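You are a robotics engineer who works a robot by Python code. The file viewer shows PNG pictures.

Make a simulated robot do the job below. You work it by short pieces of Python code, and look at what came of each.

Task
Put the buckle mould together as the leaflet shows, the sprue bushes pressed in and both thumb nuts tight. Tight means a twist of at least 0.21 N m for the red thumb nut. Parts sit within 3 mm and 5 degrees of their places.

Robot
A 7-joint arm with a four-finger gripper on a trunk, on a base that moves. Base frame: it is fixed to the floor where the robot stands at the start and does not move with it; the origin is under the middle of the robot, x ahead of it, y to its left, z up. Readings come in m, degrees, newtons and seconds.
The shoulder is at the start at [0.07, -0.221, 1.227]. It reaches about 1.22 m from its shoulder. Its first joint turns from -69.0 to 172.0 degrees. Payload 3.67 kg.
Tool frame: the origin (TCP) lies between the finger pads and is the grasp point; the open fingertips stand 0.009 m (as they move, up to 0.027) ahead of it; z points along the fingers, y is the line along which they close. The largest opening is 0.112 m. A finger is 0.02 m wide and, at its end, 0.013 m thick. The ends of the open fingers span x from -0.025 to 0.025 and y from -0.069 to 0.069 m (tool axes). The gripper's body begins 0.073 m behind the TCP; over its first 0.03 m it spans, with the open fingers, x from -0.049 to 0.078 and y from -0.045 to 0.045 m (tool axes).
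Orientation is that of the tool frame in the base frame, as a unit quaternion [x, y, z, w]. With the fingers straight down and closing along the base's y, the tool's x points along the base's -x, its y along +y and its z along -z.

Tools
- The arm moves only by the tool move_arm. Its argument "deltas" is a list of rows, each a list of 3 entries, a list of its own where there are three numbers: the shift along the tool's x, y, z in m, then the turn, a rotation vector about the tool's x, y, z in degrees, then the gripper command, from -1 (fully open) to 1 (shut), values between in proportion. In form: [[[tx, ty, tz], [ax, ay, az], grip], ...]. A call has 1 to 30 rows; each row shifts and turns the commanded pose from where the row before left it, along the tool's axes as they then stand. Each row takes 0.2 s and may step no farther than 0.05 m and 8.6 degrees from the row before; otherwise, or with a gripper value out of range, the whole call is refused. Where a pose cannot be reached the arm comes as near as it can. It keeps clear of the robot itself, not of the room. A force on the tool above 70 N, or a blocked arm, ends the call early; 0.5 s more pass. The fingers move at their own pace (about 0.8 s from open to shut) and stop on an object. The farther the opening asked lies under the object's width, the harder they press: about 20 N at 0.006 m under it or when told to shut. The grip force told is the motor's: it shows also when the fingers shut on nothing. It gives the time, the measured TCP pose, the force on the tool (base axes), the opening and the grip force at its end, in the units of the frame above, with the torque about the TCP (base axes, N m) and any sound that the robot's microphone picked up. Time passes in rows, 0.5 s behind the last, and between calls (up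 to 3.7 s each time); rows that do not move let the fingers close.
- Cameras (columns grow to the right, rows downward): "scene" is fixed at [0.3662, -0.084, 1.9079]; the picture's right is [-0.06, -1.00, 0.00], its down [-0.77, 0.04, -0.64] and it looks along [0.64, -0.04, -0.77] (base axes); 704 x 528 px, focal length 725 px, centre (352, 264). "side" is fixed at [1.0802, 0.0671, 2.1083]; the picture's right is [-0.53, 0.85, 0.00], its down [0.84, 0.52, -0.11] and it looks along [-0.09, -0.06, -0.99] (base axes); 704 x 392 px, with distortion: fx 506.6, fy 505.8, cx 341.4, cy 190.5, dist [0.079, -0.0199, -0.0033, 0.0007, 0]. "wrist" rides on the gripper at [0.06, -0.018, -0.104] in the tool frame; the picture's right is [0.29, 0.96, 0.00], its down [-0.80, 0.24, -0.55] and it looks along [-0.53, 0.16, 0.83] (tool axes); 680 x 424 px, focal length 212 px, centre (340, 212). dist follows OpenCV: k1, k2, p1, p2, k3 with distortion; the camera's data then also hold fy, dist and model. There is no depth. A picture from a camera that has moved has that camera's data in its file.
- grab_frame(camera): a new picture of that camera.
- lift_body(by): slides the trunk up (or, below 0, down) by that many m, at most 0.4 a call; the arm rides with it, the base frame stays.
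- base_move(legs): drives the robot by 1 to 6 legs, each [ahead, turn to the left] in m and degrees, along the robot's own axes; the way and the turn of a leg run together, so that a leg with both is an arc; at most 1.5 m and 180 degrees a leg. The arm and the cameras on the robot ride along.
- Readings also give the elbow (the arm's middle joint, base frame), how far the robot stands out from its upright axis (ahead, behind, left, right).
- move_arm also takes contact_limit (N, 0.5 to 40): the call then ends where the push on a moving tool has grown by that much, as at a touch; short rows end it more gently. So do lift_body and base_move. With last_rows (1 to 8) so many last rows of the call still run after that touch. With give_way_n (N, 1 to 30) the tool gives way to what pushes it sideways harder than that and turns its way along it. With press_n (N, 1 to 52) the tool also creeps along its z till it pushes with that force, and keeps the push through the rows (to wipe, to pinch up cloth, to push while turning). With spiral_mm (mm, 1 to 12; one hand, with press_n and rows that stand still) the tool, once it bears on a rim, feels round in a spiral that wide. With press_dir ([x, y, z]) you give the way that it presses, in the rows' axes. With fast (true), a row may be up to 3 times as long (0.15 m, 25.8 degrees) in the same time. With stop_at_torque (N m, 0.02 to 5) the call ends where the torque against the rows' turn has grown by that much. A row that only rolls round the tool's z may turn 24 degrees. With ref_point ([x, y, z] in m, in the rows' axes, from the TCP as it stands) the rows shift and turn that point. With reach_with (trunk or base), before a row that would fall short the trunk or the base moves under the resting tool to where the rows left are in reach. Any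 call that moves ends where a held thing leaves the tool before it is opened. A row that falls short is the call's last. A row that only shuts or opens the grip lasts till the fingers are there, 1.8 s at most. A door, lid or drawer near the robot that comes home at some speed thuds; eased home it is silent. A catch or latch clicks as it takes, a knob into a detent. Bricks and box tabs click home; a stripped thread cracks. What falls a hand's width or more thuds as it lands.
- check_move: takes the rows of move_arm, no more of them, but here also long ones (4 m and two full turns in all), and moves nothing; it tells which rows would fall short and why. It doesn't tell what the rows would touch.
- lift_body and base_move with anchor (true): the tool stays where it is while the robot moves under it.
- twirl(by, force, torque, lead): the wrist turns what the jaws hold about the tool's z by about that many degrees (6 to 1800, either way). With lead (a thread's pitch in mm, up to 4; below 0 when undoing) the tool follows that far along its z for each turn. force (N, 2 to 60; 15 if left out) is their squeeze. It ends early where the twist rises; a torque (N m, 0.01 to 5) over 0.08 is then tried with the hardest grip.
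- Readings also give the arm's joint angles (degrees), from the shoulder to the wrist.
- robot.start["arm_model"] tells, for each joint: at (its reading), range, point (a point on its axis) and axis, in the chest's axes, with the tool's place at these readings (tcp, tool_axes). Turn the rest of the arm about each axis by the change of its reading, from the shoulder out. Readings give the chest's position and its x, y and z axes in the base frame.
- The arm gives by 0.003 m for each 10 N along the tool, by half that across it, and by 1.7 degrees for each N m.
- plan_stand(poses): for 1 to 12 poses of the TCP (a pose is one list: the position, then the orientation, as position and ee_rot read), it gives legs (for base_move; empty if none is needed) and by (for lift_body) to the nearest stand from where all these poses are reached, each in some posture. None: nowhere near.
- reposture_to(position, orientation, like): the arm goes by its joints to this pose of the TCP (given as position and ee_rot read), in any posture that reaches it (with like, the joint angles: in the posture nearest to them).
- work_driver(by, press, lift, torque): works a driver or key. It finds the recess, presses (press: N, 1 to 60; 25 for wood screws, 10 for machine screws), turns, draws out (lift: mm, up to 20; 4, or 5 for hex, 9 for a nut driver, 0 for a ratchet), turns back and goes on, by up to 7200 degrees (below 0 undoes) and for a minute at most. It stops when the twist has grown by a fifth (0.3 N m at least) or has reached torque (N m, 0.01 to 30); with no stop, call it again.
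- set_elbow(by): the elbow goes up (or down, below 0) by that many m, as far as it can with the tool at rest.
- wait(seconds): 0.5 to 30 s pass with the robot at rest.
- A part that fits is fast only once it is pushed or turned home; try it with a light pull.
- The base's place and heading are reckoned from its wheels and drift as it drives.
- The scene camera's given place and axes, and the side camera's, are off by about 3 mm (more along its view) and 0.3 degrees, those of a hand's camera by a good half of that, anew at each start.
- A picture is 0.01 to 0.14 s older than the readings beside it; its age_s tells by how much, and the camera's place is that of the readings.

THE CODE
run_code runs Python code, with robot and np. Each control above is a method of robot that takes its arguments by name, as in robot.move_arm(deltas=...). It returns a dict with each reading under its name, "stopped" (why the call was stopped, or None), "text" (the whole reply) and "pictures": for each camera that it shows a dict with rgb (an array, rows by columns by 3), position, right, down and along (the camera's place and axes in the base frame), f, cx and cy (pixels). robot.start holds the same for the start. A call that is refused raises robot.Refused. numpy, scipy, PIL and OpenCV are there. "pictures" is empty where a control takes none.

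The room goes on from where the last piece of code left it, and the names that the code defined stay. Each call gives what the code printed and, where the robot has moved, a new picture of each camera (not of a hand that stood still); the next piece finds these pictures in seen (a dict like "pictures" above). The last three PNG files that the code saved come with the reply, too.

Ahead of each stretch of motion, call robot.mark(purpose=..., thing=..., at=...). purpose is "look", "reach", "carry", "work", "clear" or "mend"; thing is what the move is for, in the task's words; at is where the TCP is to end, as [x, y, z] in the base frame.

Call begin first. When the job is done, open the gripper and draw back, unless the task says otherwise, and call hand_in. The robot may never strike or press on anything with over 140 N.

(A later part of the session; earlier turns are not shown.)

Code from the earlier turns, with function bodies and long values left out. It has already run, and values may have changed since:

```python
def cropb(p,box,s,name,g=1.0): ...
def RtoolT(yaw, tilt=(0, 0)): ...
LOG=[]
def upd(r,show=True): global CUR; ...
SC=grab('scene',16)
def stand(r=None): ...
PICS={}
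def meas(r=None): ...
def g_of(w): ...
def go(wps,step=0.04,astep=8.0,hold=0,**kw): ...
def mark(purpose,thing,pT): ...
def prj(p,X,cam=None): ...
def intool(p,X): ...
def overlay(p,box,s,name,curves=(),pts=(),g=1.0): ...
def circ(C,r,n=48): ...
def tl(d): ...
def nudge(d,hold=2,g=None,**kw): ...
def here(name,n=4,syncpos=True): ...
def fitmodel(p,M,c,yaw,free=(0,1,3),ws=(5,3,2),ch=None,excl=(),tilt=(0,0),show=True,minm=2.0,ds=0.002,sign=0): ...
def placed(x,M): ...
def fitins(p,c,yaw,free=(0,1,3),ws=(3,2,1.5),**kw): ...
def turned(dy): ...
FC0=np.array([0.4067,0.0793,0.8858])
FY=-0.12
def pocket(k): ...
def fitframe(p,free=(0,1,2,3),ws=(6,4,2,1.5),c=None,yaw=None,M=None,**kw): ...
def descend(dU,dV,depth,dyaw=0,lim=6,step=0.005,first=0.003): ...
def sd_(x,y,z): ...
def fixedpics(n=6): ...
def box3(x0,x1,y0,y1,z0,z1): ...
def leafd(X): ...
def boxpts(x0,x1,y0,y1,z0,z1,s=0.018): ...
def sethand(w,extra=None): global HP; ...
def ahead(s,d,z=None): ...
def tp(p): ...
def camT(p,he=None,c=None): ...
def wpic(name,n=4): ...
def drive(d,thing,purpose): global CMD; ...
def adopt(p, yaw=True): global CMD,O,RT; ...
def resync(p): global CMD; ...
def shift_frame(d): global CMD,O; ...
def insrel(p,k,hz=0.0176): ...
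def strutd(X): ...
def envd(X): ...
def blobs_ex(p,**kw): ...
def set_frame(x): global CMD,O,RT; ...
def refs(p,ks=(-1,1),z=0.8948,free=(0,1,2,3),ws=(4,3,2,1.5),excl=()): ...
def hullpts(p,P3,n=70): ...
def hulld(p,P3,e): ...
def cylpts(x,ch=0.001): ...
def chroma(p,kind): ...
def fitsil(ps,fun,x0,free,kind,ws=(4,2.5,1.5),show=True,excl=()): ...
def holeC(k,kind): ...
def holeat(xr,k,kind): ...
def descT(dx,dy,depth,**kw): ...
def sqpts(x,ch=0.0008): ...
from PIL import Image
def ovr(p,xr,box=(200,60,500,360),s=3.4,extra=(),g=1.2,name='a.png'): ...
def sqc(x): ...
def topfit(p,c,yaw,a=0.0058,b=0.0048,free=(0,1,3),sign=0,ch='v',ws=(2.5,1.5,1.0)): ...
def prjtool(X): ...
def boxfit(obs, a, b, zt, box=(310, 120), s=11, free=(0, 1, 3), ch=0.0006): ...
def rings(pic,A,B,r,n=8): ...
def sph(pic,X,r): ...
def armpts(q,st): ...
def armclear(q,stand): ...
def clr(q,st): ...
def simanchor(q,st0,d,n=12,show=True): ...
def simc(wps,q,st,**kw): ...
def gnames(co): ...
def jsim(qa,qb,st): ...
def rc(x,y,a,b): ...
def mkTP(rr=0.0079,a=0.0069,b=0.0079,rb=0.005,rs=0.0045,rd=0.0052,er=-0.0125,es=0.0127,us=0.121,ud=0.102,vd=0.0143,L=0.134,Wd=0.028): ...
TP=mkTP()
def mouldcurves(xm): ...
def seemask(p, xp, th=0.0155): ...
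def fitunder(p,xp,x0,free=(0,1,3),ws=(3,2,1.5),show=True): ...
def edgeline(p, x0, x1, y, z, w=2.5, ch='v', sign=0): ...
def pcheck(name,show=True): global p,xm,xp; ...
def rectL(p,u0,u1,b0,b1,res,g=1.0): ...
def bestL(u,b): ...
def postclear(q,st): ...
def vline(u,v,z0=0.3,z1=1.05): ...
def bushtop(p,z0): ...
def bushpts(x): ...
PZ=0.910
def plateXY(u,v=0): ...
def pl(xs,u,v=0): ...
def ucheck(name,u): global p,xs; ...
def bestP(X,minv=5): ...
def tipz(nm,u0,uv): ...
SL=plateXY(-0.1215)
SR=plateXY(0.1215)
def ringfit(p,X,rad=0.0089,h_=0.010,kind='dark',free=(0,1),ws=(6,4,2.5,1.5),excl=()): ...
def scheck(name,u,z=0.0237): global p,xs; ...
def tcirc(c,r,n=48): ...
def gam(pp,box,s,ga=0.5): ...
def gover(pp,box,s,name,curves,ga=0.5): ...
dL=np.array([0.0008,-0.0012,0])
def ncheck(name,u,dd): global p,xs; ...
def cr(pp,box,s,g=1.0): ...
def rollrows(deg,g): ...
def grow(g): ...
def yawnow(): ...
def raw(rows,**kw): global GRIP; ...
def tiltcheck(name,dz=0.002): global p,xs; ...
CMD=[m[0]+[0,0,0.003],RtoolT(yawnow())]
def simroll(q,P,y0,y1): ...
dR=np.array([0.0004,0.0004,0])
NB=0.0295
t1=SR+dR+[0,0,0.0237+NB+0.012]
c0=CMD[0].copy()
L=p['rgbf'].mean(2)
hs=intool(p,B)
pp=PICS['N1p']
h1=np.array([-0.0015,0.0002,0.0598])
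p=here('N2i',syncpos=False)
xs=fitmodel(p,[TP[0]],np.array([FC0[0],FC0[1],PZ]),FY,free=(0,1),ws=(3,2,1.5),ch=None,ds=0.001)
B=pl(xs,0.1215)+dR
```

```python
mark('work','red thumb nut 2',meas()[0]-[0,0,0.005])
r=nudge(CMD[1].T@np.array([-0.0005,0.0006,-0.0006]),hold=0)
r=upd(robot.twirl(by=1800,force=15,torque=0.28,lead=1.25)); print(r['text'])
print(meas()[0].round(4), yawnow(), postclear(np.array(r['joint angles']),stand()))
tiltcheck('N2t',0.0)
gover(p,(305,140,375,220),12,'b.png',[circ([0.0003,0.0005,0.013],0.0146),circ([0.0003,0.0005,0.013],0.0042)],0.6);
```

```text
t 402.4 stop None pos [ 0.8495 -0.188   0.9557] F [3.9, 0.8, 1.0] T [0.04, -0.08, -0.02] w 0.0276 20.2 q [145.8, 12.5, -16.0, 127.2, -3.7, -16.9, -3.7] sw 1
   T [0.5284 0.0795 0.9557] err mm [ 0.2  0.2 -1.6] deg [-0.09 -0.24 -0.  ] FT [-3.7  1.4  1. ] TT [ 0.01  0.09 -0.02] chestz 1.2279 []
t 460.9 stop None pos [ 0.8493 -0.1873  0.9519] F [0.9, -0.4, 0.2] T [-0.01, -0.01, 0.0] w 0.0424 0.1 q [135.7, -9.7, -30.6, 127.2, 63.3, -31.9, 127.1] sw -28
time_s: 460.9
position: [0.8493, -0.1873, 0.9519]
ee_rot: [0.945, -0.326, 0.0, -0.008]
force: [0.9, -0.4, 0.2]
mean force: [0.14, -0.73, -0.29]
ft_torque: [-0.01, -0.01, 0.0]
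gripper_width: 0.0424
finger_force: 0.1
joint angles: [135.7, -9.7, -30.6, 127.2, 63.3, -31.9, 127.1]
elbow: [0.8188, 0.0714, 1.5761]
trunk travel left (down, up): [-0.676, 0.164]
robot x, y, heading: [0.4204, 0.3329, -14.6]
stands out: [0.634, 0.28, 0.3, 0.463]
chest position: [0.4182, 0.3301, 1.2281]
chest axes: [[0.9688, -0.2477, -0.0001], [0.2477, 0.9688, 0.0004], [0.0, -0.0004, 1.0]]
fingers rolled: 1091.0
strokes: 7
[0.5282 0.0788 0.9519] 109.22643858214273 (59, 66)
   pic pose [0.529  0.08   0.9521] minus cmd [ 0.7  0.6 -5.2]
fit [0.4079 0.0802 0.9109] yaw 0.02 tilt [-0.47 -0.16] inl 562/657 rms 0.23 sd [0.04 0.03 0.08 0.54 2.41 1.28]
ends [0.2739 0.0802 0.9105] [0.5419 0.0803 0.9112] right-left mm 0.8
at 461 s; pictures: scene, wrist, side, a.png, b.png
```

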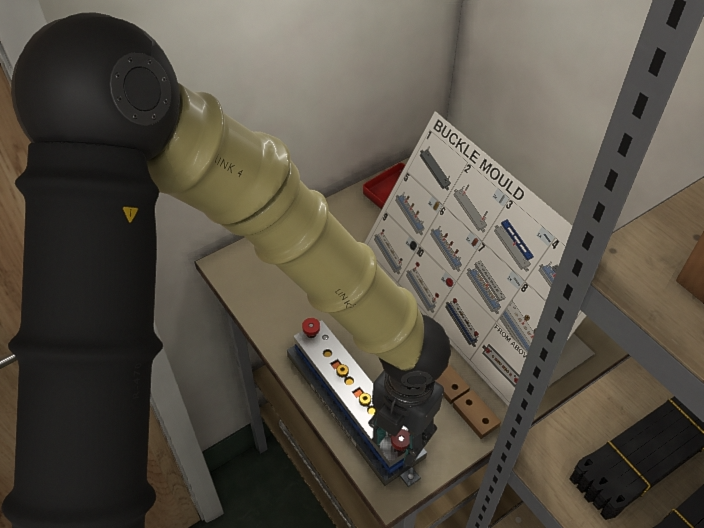

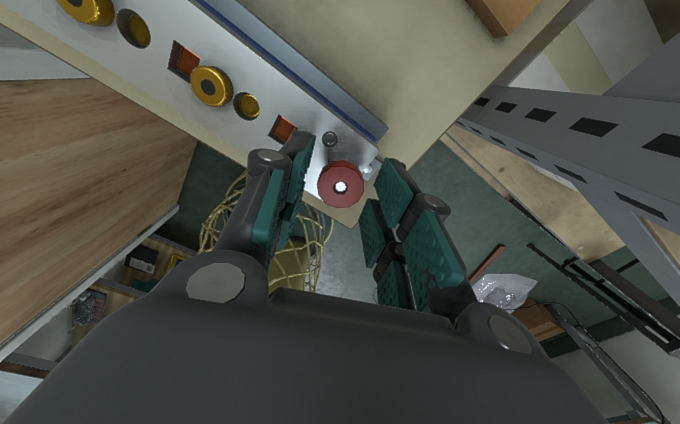

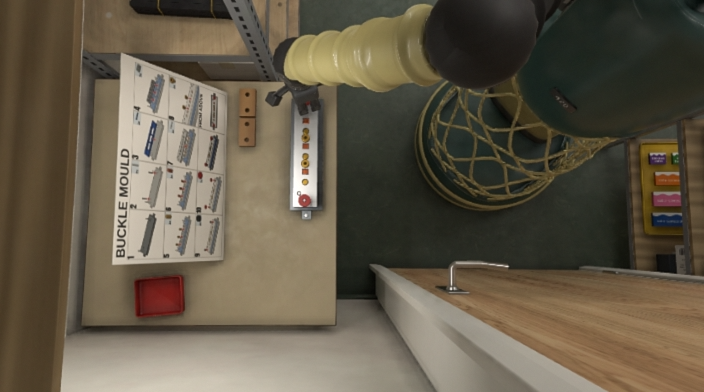

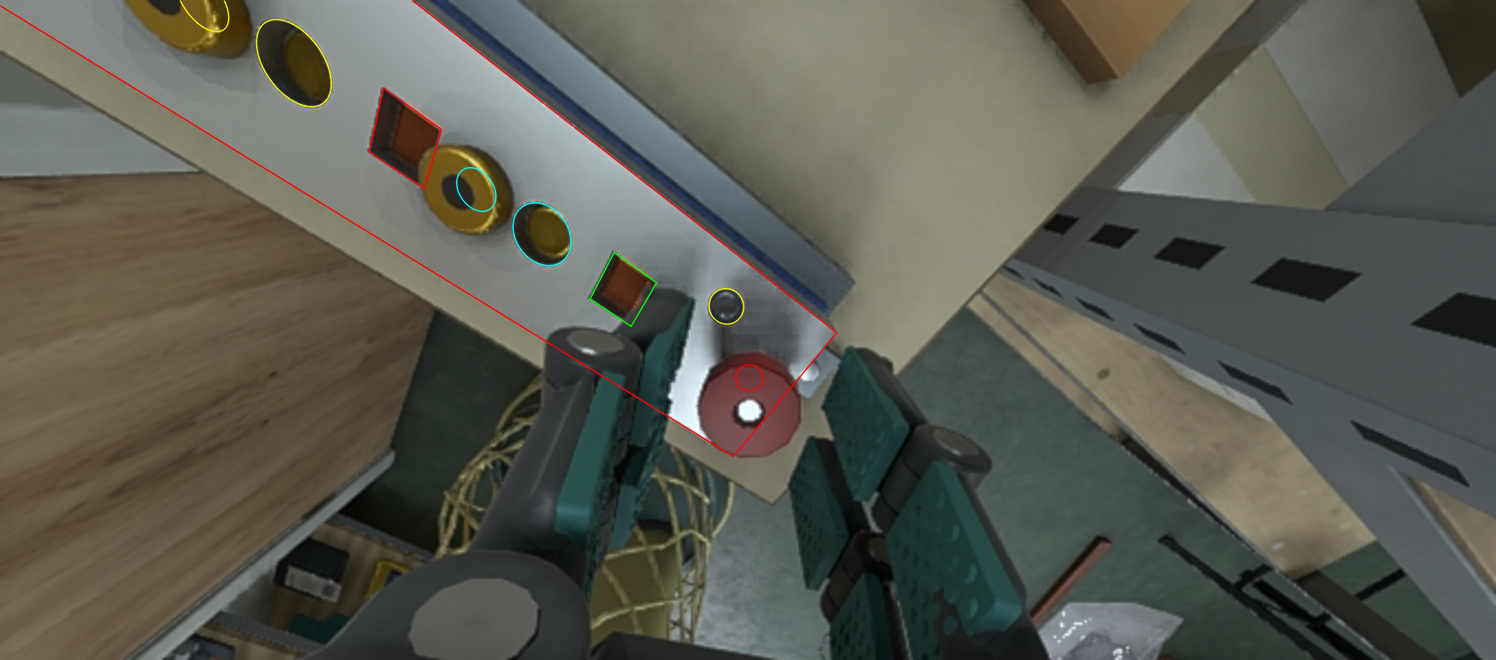

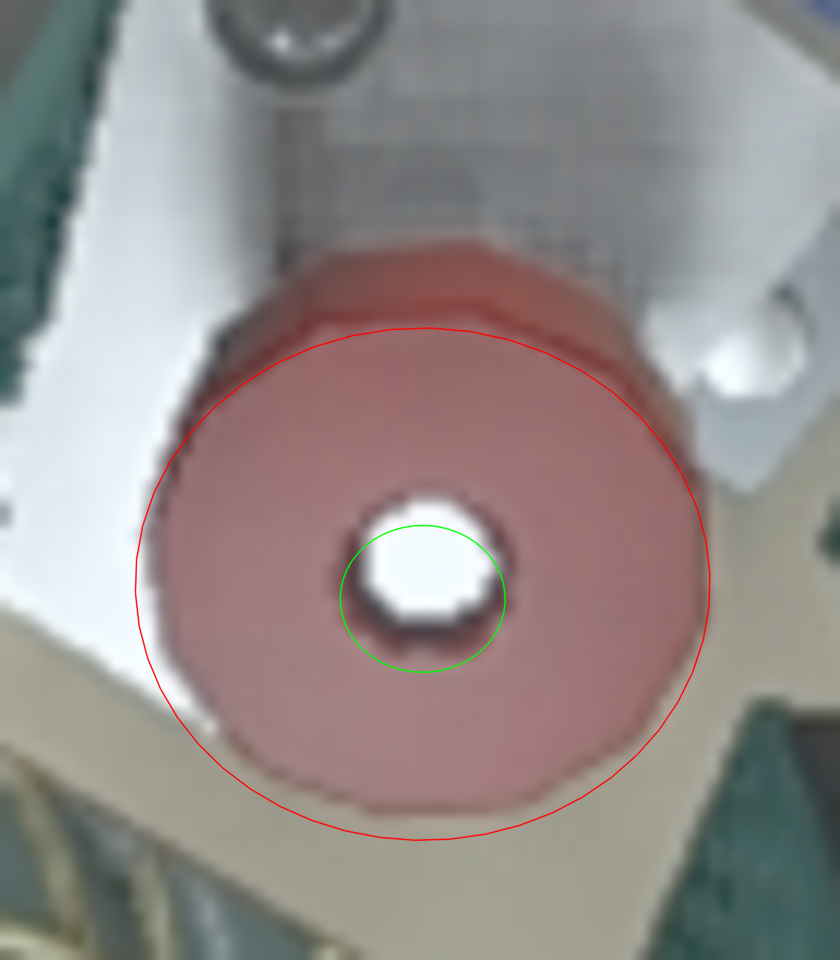

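```python
r=upd(robot.twirl(by=720,force=15,torque=0.28,lead=1.25)); print(r['text'])
print(meas()[0].round(4), yawnow(), postclear(np.array(r['joint angles']),stand()))
tiltcheck('N2u',0.0)
gover(p,(305,140,375,220),12,'b.png',[circ([0.0003,0.0005,0.013],0.0146),circ([0.0003,0.0005,0.013],0.0042)],0.6);
```

```text
t 500.5 stop the twist at the wrist rose to the torque asked for pos [ 0.8508 -0.1908  0.9492] F [-0.5, 0.4, 0.2] T [0.01, -0.02, -0.01] w 0.0426 0.0 q [145.5, 14.4, -15.3, 126.8, -7.9, -16.8, 50.9] sw 3
time_s: 500.5
position: [0.8508, -0.1908, 0.9492]
ee_rot: [0.631, 0.775, 0.005, -0.005]
force: [-0.5, 0.4, 0.2]
mean force: [0.05, 0.21, -0.01]
ft_torque: [0.01, -0.02, -0.01]
gripper_width: 0.0426
finger_force: 0.0
joint angles: [145.5, 14.4, -15.3, 126.8, -7.9, -16.8, 50.9]
elbow: [0.7009, -0.1123, 1.622]
trunk travel left (down, up): [-0.676, 0.164]
robot x, y, heading: [0.4204, 0.3329, -14.6]
stands out: [0.609, 0.28, 0.3, 0.455]
chest position: [0.4181, 0.3306, 1.2281]
chest axes: [[0.9688, -0.2478, -0.0002], [0.2478, 0.9688, 0.0004], [0.0001, -0.0005, 1.0]]
fingers rolled: 397.0
strokes: 5
stopped: the twist at the wrist rose to the torque asked for
[0.5289 0.0826 0.9492] 248.98639990046067 (58, 66)
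   pic pose [0.5291 0.0794 0.9494] minus cmd [ 0.8  0.  -7.9]
fit [0.4073 0.079  0.9099] yaw -0.13 tilt [0.14 0.02] inl 819/983 rms 0.22 sd [0.05 0.03 0.08 0.35 1.95 0.69]
ends [0.2733 0.0793 0.9099] [0.5413 0.0787 0.9098] right-left mm -0.1
at 501 s; pictures: scene, wrist, side, a.png, b.png
```

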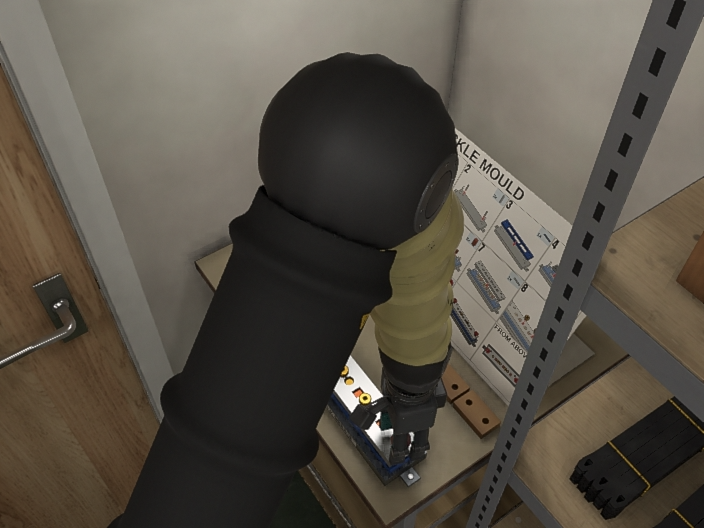

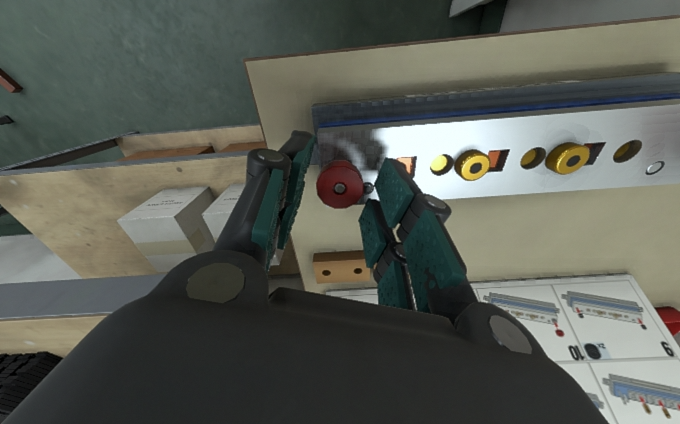

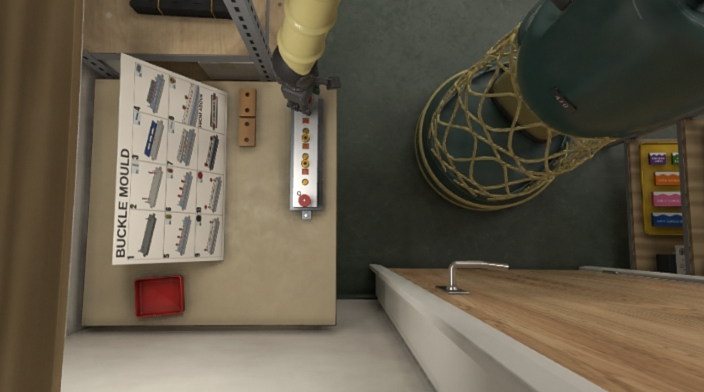

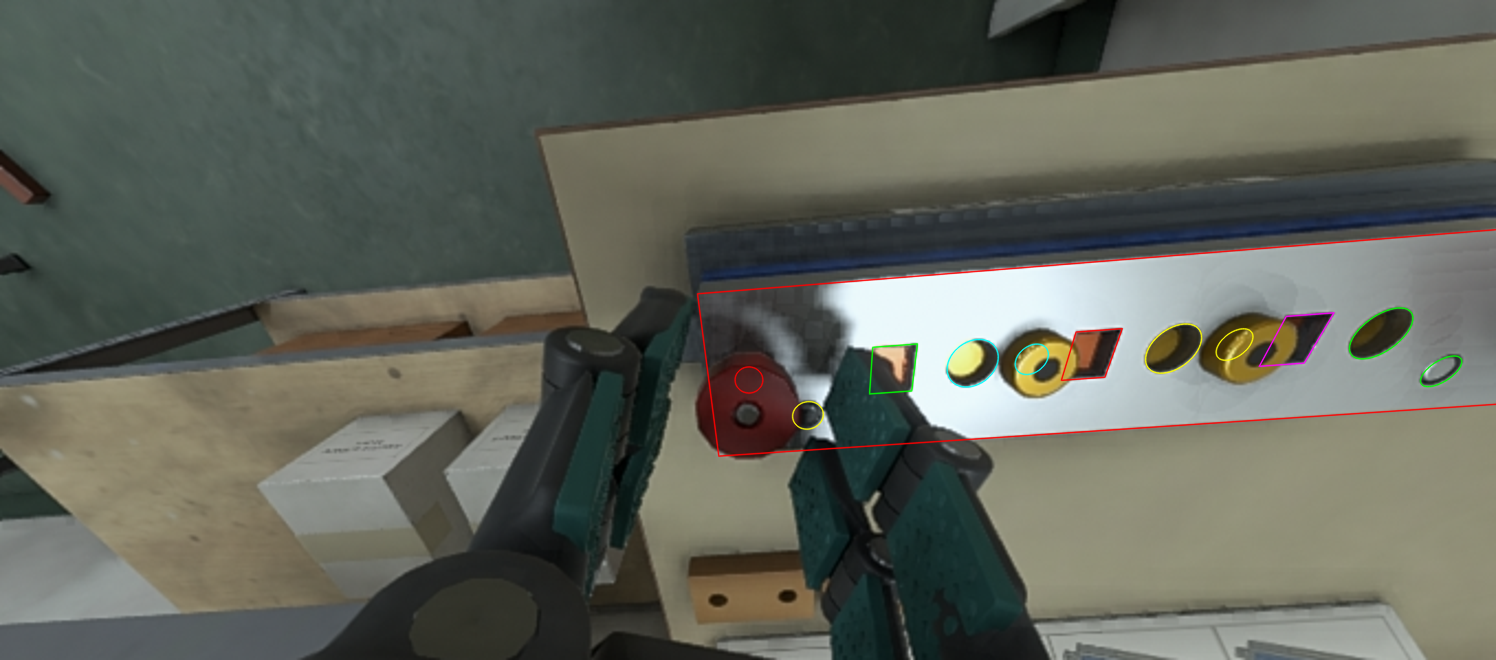

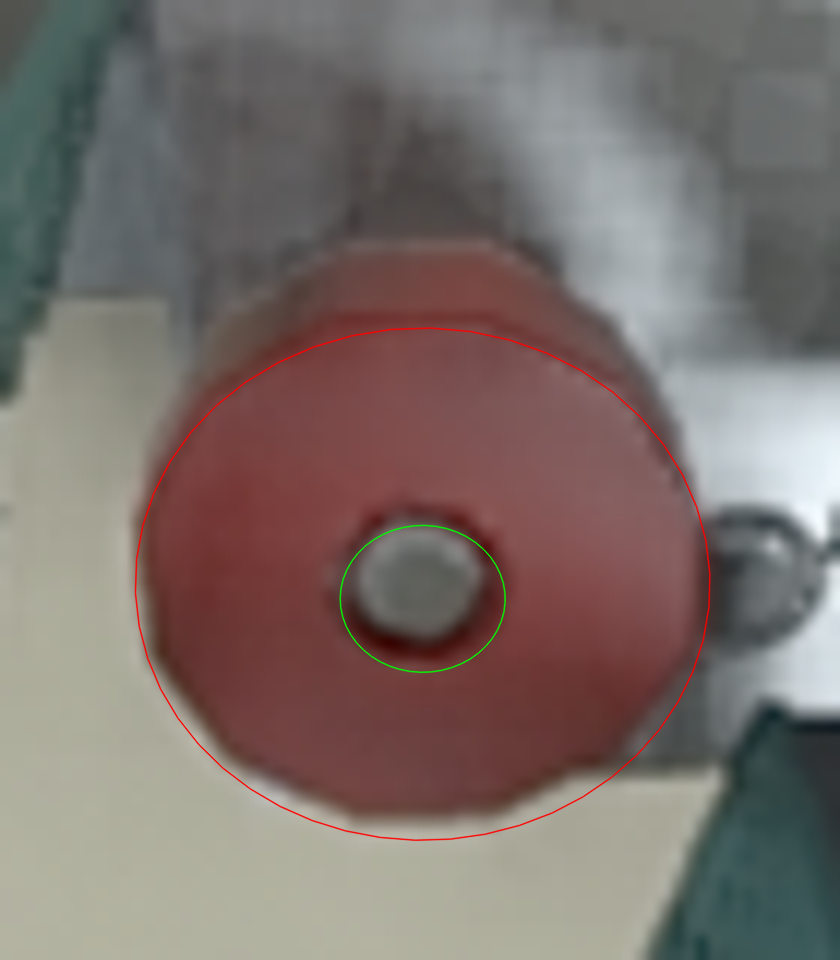

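```python
m=meas(); GRIP=g_of(0.0426); CMD=[np.array([0.5291,0.080,0.9494+0.0025]),m[1]]
st=stand(); qn=np.array(CUR['joint angles']); sethand(0.043)
tL=SL+dL+[0,0,0.0675]
for yw in [290,310]:
    wps=[(CMD[0]+[0,0,0.024],None),(CMD[0]+[-0.04,0,0.032],RtoolT(258)),(tL+[0.03,0,0.005],RtoolT(yw-5)),(tL,RtoolT(yw))]
    qb=simc(wps+[(tL-[0,0,0.028],)],qn,st)
    simroll(qb,SL+[0,0,0.04],yw,yw+140); simroll(qb,SL+[0,0,0.04],yw,yw-140)
```

```text
path n=9 {'rw': 508, 'rack': 67, 'leaf': 257, 'shelf': 209} hand 58 rack lim 17 sw 8 [136.   6.   5. 109. -17. -29.  38.]
    310 [136.   9.   8. 108. -25. -30.  24.] sw 12 (268, 162)
    330 [135.  13.  11. 108. -33. -32.  11.] sw 17 (250, 136)
    350 [134.  17.  14. 108. -41. -34.  -3.] sw 22 (246, 110)
    370 [133.  20.  17. 108. -47. -37. -19.] sw 26 (255, 86)
    390 [132.  23.  21. 108. -53. -40. -35.] sw 31 (259, 64)
    410 [130.  27.  24. 108. -57. -43. -51.] sw 35 (274, 43)
    430 [129.  29.  27. 108. -61. -46. -69.] sw 39 (283, 26)
    270 [136.   3.   3. 108.  -8. -28.  50.] sw 4 (288, 215)
    250 [136.  -0.   0. 108.   0. -28.  63.] sw -0 (283, 241)
    230 [136.  -4.  -2. 108.   9. -28.  76.] sw -4 (286, 267)
    210 [136.  -7.  -5. 108.  18. -29.  88.] sw -8 (285, 281)
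    190 [136. -10.  -8. 108.  26. -30. 102.] sw -13 (288, 290)
    170 [135. -14. -11. 108.  34. -32. 115.] sw -17 (284, 294)
    150 [134. -17. -14. 108.  41. -35. 130.] sw -22 (284, 294)
path n=11 {'rw': 508, 'rack': 67, 'leaf': 257, 'shelf': 207} hand 58 rack lim 17 sw 13 [136.  10.   8. 109. -26. -30.  25.]
    330 [135.  13.  11. 108. -33. -32.  11.] sw 17 (250, 135)
    350 [134.  17.  14. 108. -41. -34.  -3.] sw 22 (246, 109)
    370 [133.  20.  18. 108. -47. -37. -18.] sw 27 (255, 86)
    390 [132.  24.  21. 108. -53. -40. -34.] sw 31 (259, 63)
    410 [130.  27.  24. 108. -58. -43. -51.] sw 35 (274, 42)
    430 [129.  29.  27. 108. -61. -46. -69.] sw 39 (283, 26)
    450 [127.  32.  30. 108. -65. -49. -87.] sw 43 (288, 14)
    290 [136.   6.   5. 108. -17. -29.  38.] sw 8 (290, 188)
    270 [136.   3.   3. 108.  -9. -28.  51.] sw 4 (288, 214)
    250 [136.  -0.   0. 108.   0. -28.  63.] sw -0 (283, 240)
    230 [136.  -3.  -2. 108.   9. -28.  76.] sw -4 (286, 267)
    210 [136.  -7.  -5. 108.  17. -29.  89.] sw -8 (285, 281)
    190 [136. -10.  -8. 108.  26. -30. 102.] sw -13 (288, 290)
    170 [135. -14. -11. 108.  34. -32. 115.] sw -17 (284, 293)
at 501 s; pictures: none, as the robot has not moved
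```

```python
yw=268
wps=[(CMD[0]+[0,0,0.024],None),(CMD[0]+[-0.04,0,0.032],RtoolT(252)),(tL+[0.03,0,0.005],RtoolT(yw-2)),(tL,RtoolT(yw))]
mark('reach','red thumb nut 1',SL+dL+[0,0,0.0375])
r=go(wps,step=0.045,hold=1)
tiltcheck('N1x',0.0)
B=pl(xs,-0.1215)+dL; print('foot',intool(p,B).round(4))
a=ringfit(p,B+[0,0,0.0248],rad=0.0144,h_=0.010,kind='cu',free=(0,1))
```

```text
t 502.4 stop None pos [ 1.054  -0.0578  0.9758] F [0.4, -0.3, -0.1] T [0.04, -0.01, -0.02] w 0.0426 0.1 q [138.5, 2.2, 2.1, 108.5, -6.4, -30.2, 50.6] sw 3
   T [0.286  0.0805 0.9758] err mm [ 0.   2.1 -1.7] deg [ 0.05 -0.1  -0.2 ] FT [-0.2  0.5 -0.1] TT [-0.03  0.03 -0.02] chestz 1.2285 []
   pic pose [0.2872 0.0793 0.9761] minus cmd [ 1.2  1.  -1.4]
fit [0.4075 0.0789 0.9108] yaw -0.08 tilt [0.56 0.06] inl 855/1011 rms 0.21 sd [0.06 0.03 0.09 0.3  2.29 0.8 ]
ends [0.2735 0.079  0.911 ] [0.5415 0.0787 0.9107] right-left mm -0.3
foot [0.0015 0.0004 0.0652]
sil [0.2866 0.0783 0.9357 0.9257 0.0144] n 70 inl 63 sd [0.1 0.1]
in tool [0.001  0.0006 0.0404]
at 502 s; pictures: scene, wrist, side, a.png
```

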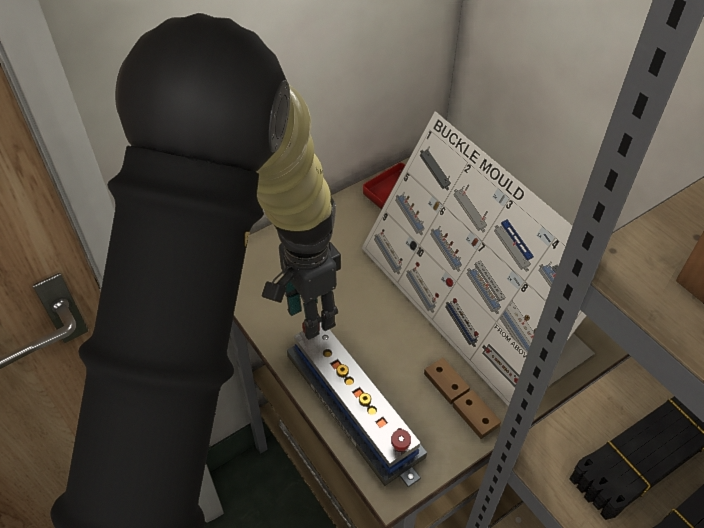

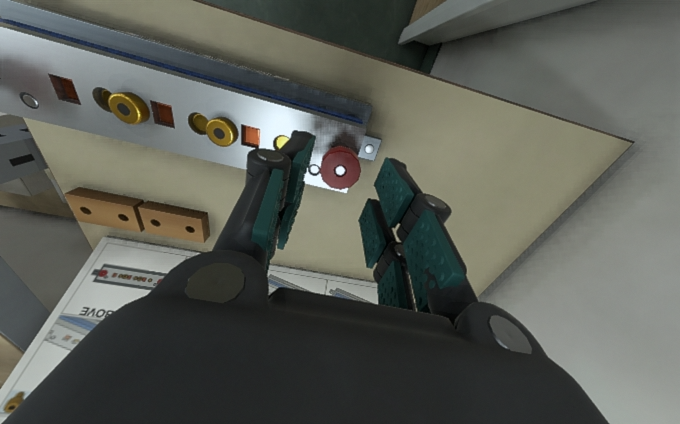

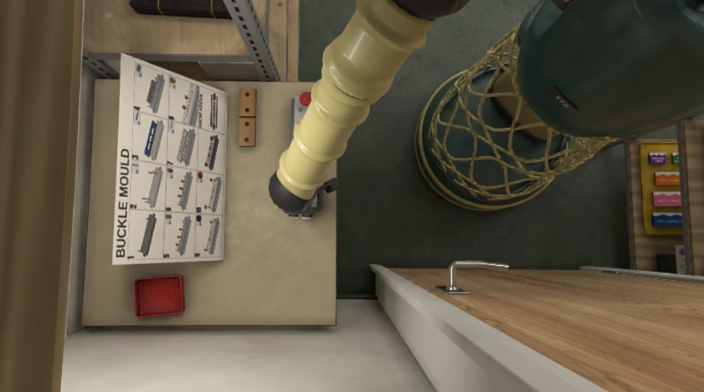

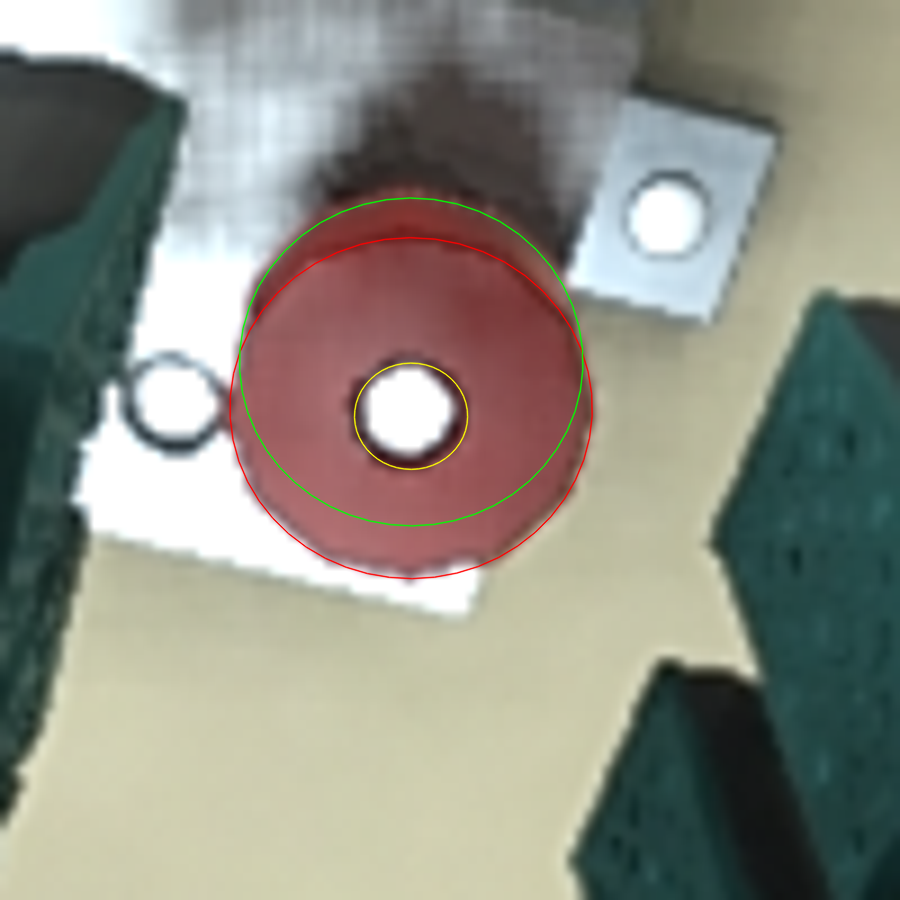

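```python
r=go([(tl([0.0009,0.0,0.014]),),(tl([0.0009,0.0,0.0278]),)],step=0.016,hold=1)
tiltcheck('N1y',0.0)
B=pl(xs,-0.1215)+dL; print('foot',intool(p,B).round(4))
a=ringfit(p,B+[0,0,0.0248],rad=0.0144,h_=0.010,kind='cu',free=(0,1))
```

```text
t 503.5 stop None pos [ 1.0543 -0.0565  0.9461] F [0.2, -0.1, 0.6] T [0.02, -0.02, 0.04] w 0.0426 0.1 q [135.8, 2.0, 2.0, 108.3, -6.2, -27.7, 50.6] sw 3
   T [0.2851 0.0795 0.9461] err mm [-0.9  2.1 -3.6] deg [ 0.05 -0.1  -0.2 ] FT [-0.1  0.2  0.6] TT [-0.01  0.03  0.04] chestz 1.2278 []
   pic pose [0.2861 0.0769 0.9458] minus cmd [ 0.1 -0.6 -3.9]
fit [0.4076 0.078  0.9097] yaw -0.09 tilt [ 0.46 -0.08] inl 704/847 rms 0.22 sd [0.05 0.03 0.07 0.45 1.79 0.94]
ends [0.2736 0.0782 0.9095] [0.5416 0.0778 0.9099] right-left mm 0.4
foot [-0.0002 -0.0008  0.0363]
sil [0.2867 0.0778 0.9343 0.9243 0.0144] n 70 inl 57 sd [0.09 0.07]
in tool [-0.0009 -0.0006  0.0115]
at 504 s; pictures: scene, wrist, side, a.png
```

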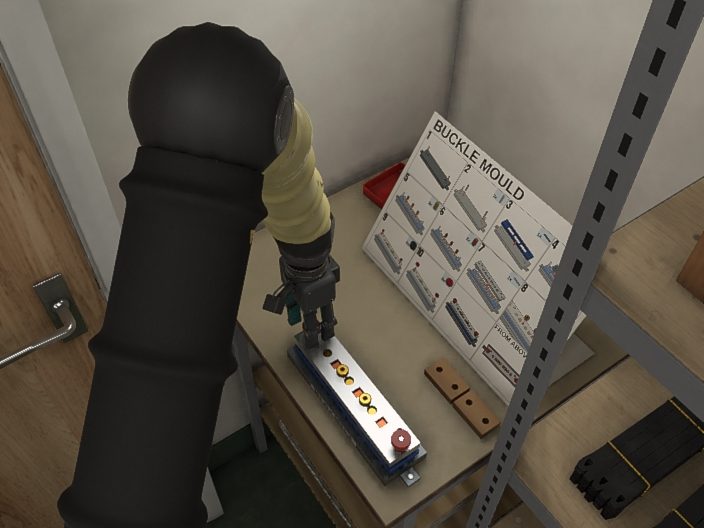

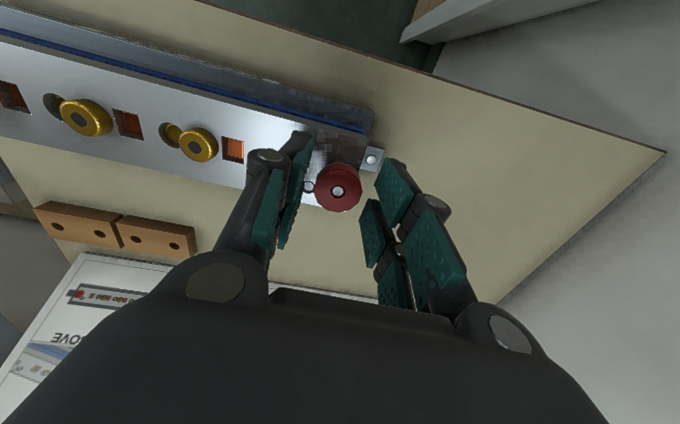

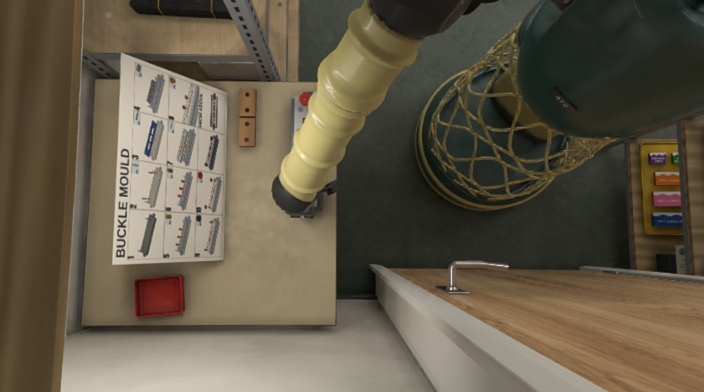

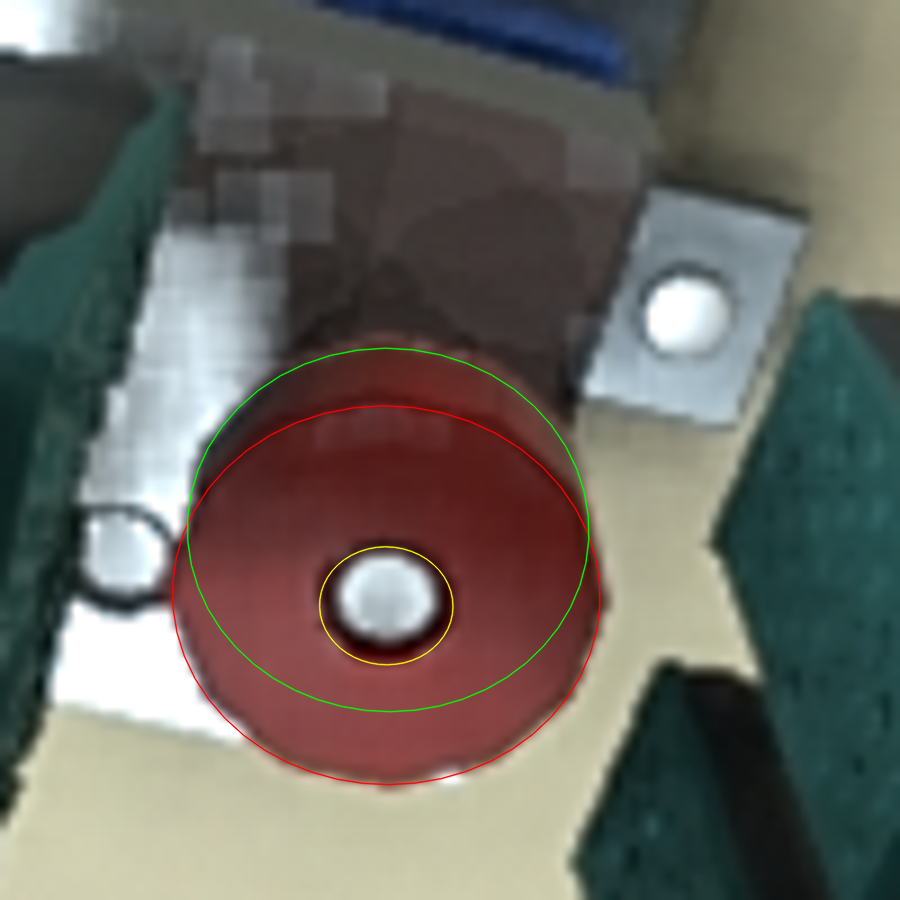

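```python
mark('work','red thumb nut 1',meas()[0])
r=nudge([-0.0007,-0.0009,-0.0004],hold=0,g=g_of(0.037))
r=upd(robot.twirl(by=300,force=15,torque=0.28,lead=1.25)); print(r['text'])
print(meas()[0].round(4), yawnow(), postclear(np.array(r['joint angles']),stand()))
tiltcheck('N1z',0.0)
```

```text
t 504.1 stop None pos [ 1.0534 -0.0573  0.9465] F [0.6, -0.1, 0.0] T [-0.01, -0.01, -0.01] w 0.0367 0.0 q [135.9, 2.0, 2.0, 108.3, -6.2, -27.7, 50.5] sw 3
   T [0.2862 0.0797 0.9465] err mm [-0.6  1.6 -3.6] deg [ 0.05 -0.1  -0.2 ] FT [-0.5  0.4  0. ] TT [ 0.01  0.   -0.01] chestz 1.2278 []
t 514.5 stop the twist at the wrist rose to the torque asked for pos [ 1.0523 -0.057   0.9478] F [0.2, 0.1, 0.6] T [0.0, -0.03, 0.0] w 0.0417 0.0 q [136.0, -2.0, -1.3, 108.4, 5.5, -27.9, 65.5] sw -2
time_s: 514.5
position: [1.0523, -0.057, 0.9478]
ee_rot: [0.671, 0.742, 0.002, -0.003]
force: [0.2, 0.1, 0.6]
mean force: [0.33, 0.07, -0.25]
ft_torque: [0.0, -0.03, 0.0]
gripper_width: 0.0417
finger_force: 0.0
joint angles: [136.0, -2.0, -1.3, 108.4, 5.5, -27.9, 65.5]
elbow: [0.809, 0.0214, 1.5752]
trunk travel left (down, up): [-0.677, 0.163]
robot x, y, heading: [0.4204, 0.3329, -14.6]
stands out: [0.77, 0.28, 0.3, 0.3]
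chest position: [0.4176, 0.3312, 1.2278]
chest axes: [[0.9688, -0.2478, -0.0002], [0.2478, 0.9688, 0.0002], [0.0001, -0.0002, 1.0]]
fingers rolled: 11.0
strokes: 2
stopped: the twist at the wrist rose to the torque asked for
[0.287  0.0789 0.9478] 243.04324350051303 (282, 255)
   pic pose [0.286  0.0771 0.9475] minus cmd [-0.9 -1.1 -2.6]
fit [0.4068 0.0787 0.9105] yaw -0.10 tilt [ 0.06 -0.03] inl 844/1058 rms 0.21 sd [0.08 0.04 0.1  0.31 1.76 0.6 ]
ends [0.2728 0.0789 0.9104] [0.5408 0.0784 0.9105] right-left mm 0.1
at 515 s; pictures: scene, wrist, side, a.png
```

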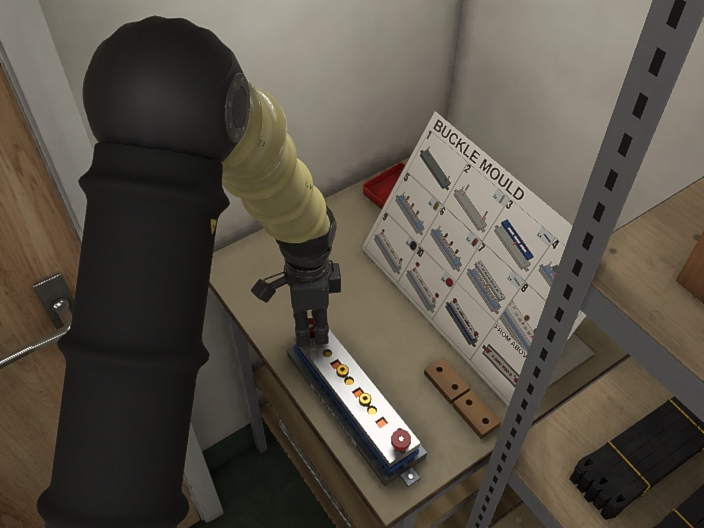

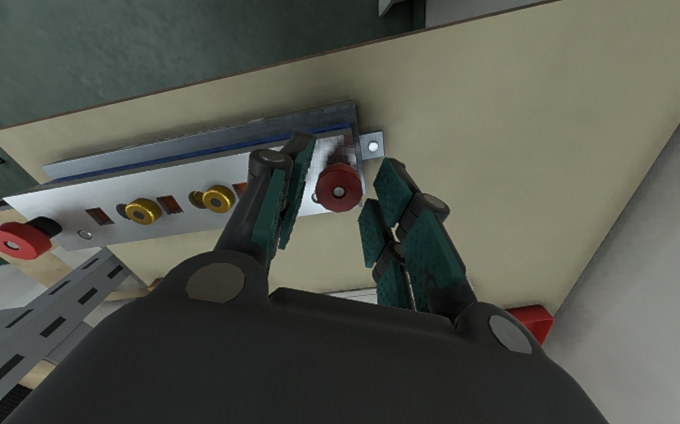

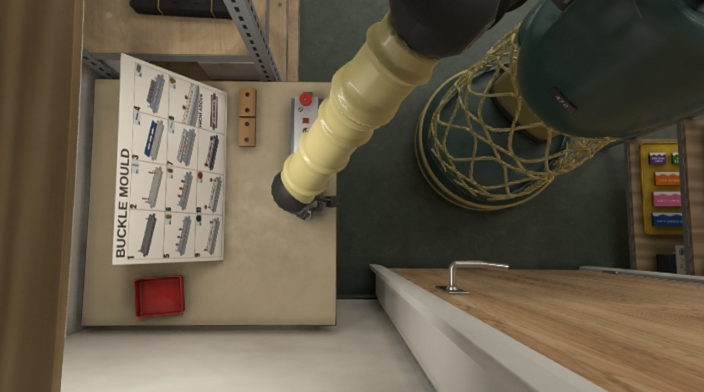

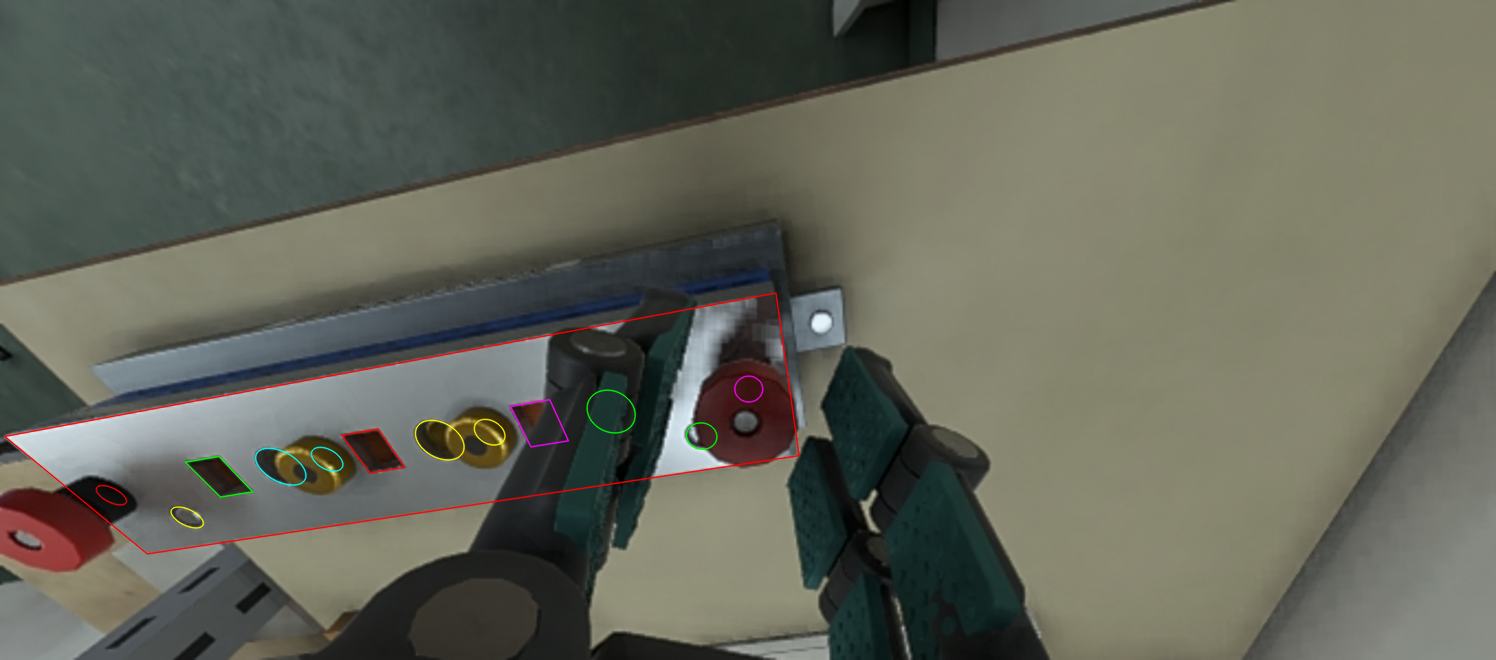

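```python
ims=[]
for k in ['sp2f','N1t','N1x','N1y','N2u','N1w']:
    pp=PICS[k]
    x_=fitmodel(pp,TP,np.array([FC0[0],FC0[1],PZ]),FY,free=(0,1,2,3,4,5),ws=(8,6,4,3,2,1.5),ch=None,ds=0.001,show=False)
    row=[]
    for u in (-0.031,0.031):
        C=pl(x_,u); uv=prj(pp,C+[0,0,0.005])[0]; u0,v0=int(uv[0]),int(uv[1])
        overlay(pp,(u0-34,v0-34,u0+34,v0+34),3.6,'t.png',[circ(C+[0,0,0.0105],0.0045),circ(C+[0,0,0.0095],0.011),circ(C,0.011)],g=1.3)
        row.append(np.array(Image.open('t.png')))
    ims.append(np.vstack(row))
Image.fromarray(np.hstack(ims)).save('a.png')
cropb(PICS['N1z'],(0,130,300,290),5,'b.png',g=1.5)
print([ {k:v for k,v in l.items() if 'sound' in k or 'heard' in k} for l in LOG[-30:] if any('sound' in k or 'heard' in k for k in l)])
```

```text
[]
at 515 s; pictures: t.png, a.png, b.png
```

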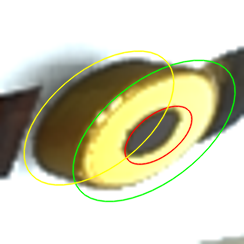

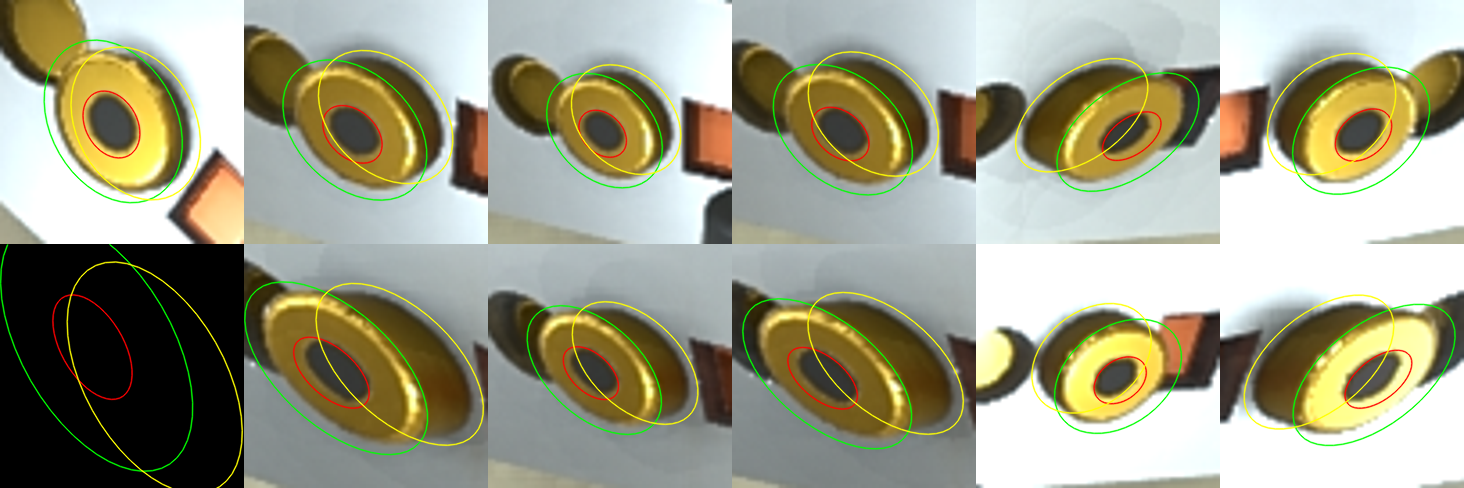

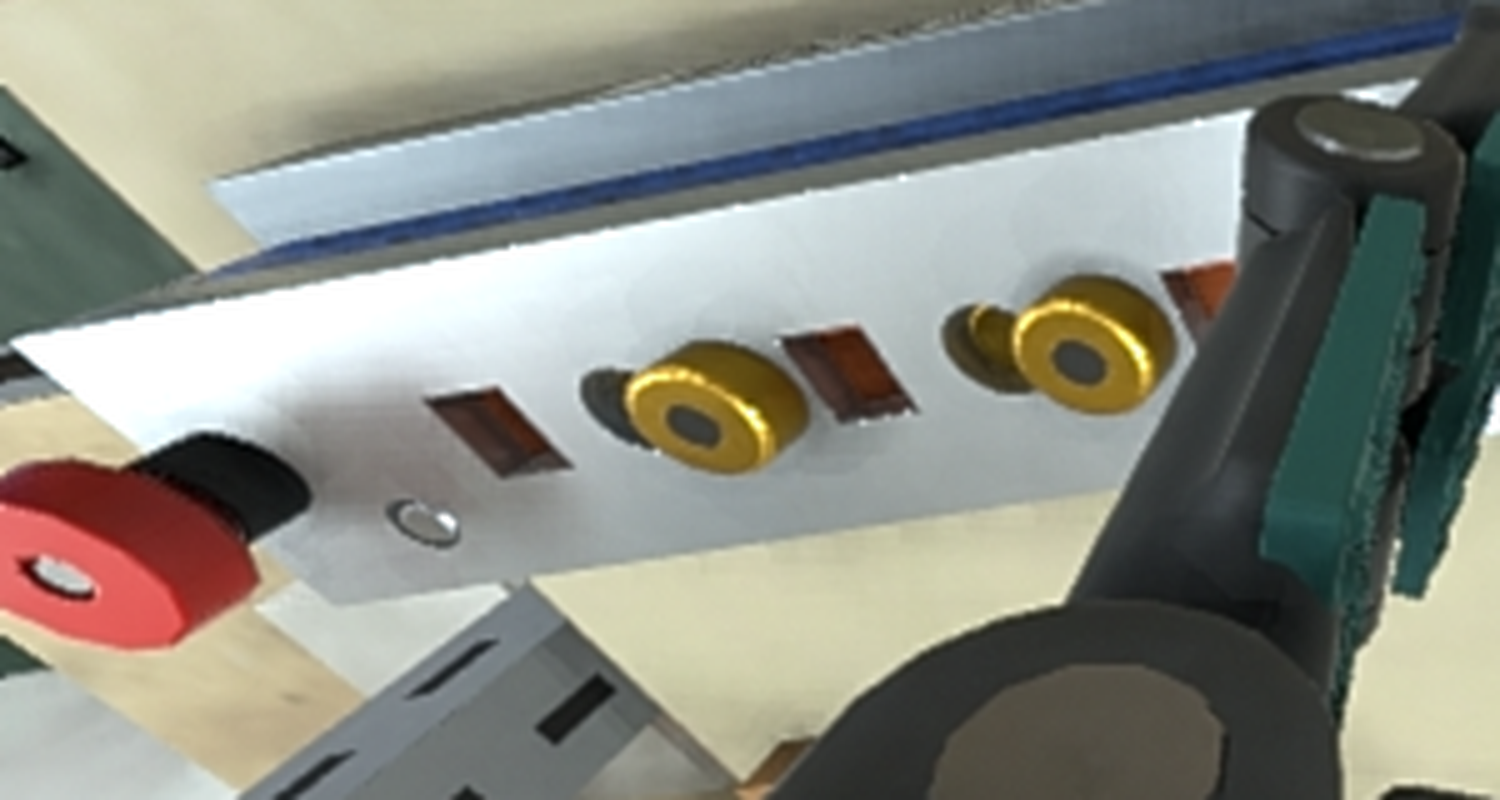

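```python
m=meas(); GRIP=g_of(0.0417); CMD=[m[0]+[0,0,0.0025],m[1]]
st=stand(); qn=np.array(CUR['joint angles']); sethand(0.112)
tE=np.array([0.30,-0.01,1.13])
wps=[(CMD[0]+[0,0,0.035],None,g_of(0.05)),(CMD[0]+[0.004,-0.025,0.11],None,-1.0),(tE,None,-1.0)]
simc(wps,qn,st)
mark('clear','buckle mould',tE)
r=go(wps,step=0.045,hold=1)
S3,D3=fixedpics()
Image.fromarray(cr(S3,(270,300,450,495),6,1.3)).save('a.png')
Image.fromarray(np.hstack([cr(SC,(180,90,620,528),2,1.2),cr(S3,(180,90,620,528),2,1.2)])).save('b.png')
p=here('END',syncpos=False); cropb(p,(100,20,560,280),3,'c.png',g=1.2)
```

```text
path n=7 {'rw': 511, 'rack': 258, 'leaf': 264, 'shelf': 254} hand 154 door lim 12 sw -5 [158.  -6.   2. 117.   7. -41.  69.]
t 516.3 stop None pos [0.9942 0.0114 1.1253] F [-0.6, -0.1, 0.0] T [0.01, 0.01, 0.0] w 0.1117 0.0 q [157.5, -6.0, 2.3, 117.6, 7.6, -40.0, 68.6] sw -5
   T [ 0.2989 -0.0101  1.1253] err mm [-1.1 -0.1 -4.7] deg [ 0.11  0.03 -0.  ] FT [ 0.6 -0.2  0. ] TT [-0.01 -0.    0.  ] chestz 1.228 []
   pic pose [ 0.2998 -0.0131  1.1265] minus cmd [-0.2 -3.1 -3.5]
at 516 s; pictures: scene, wrist, side, a.png, b.png, c.png
```

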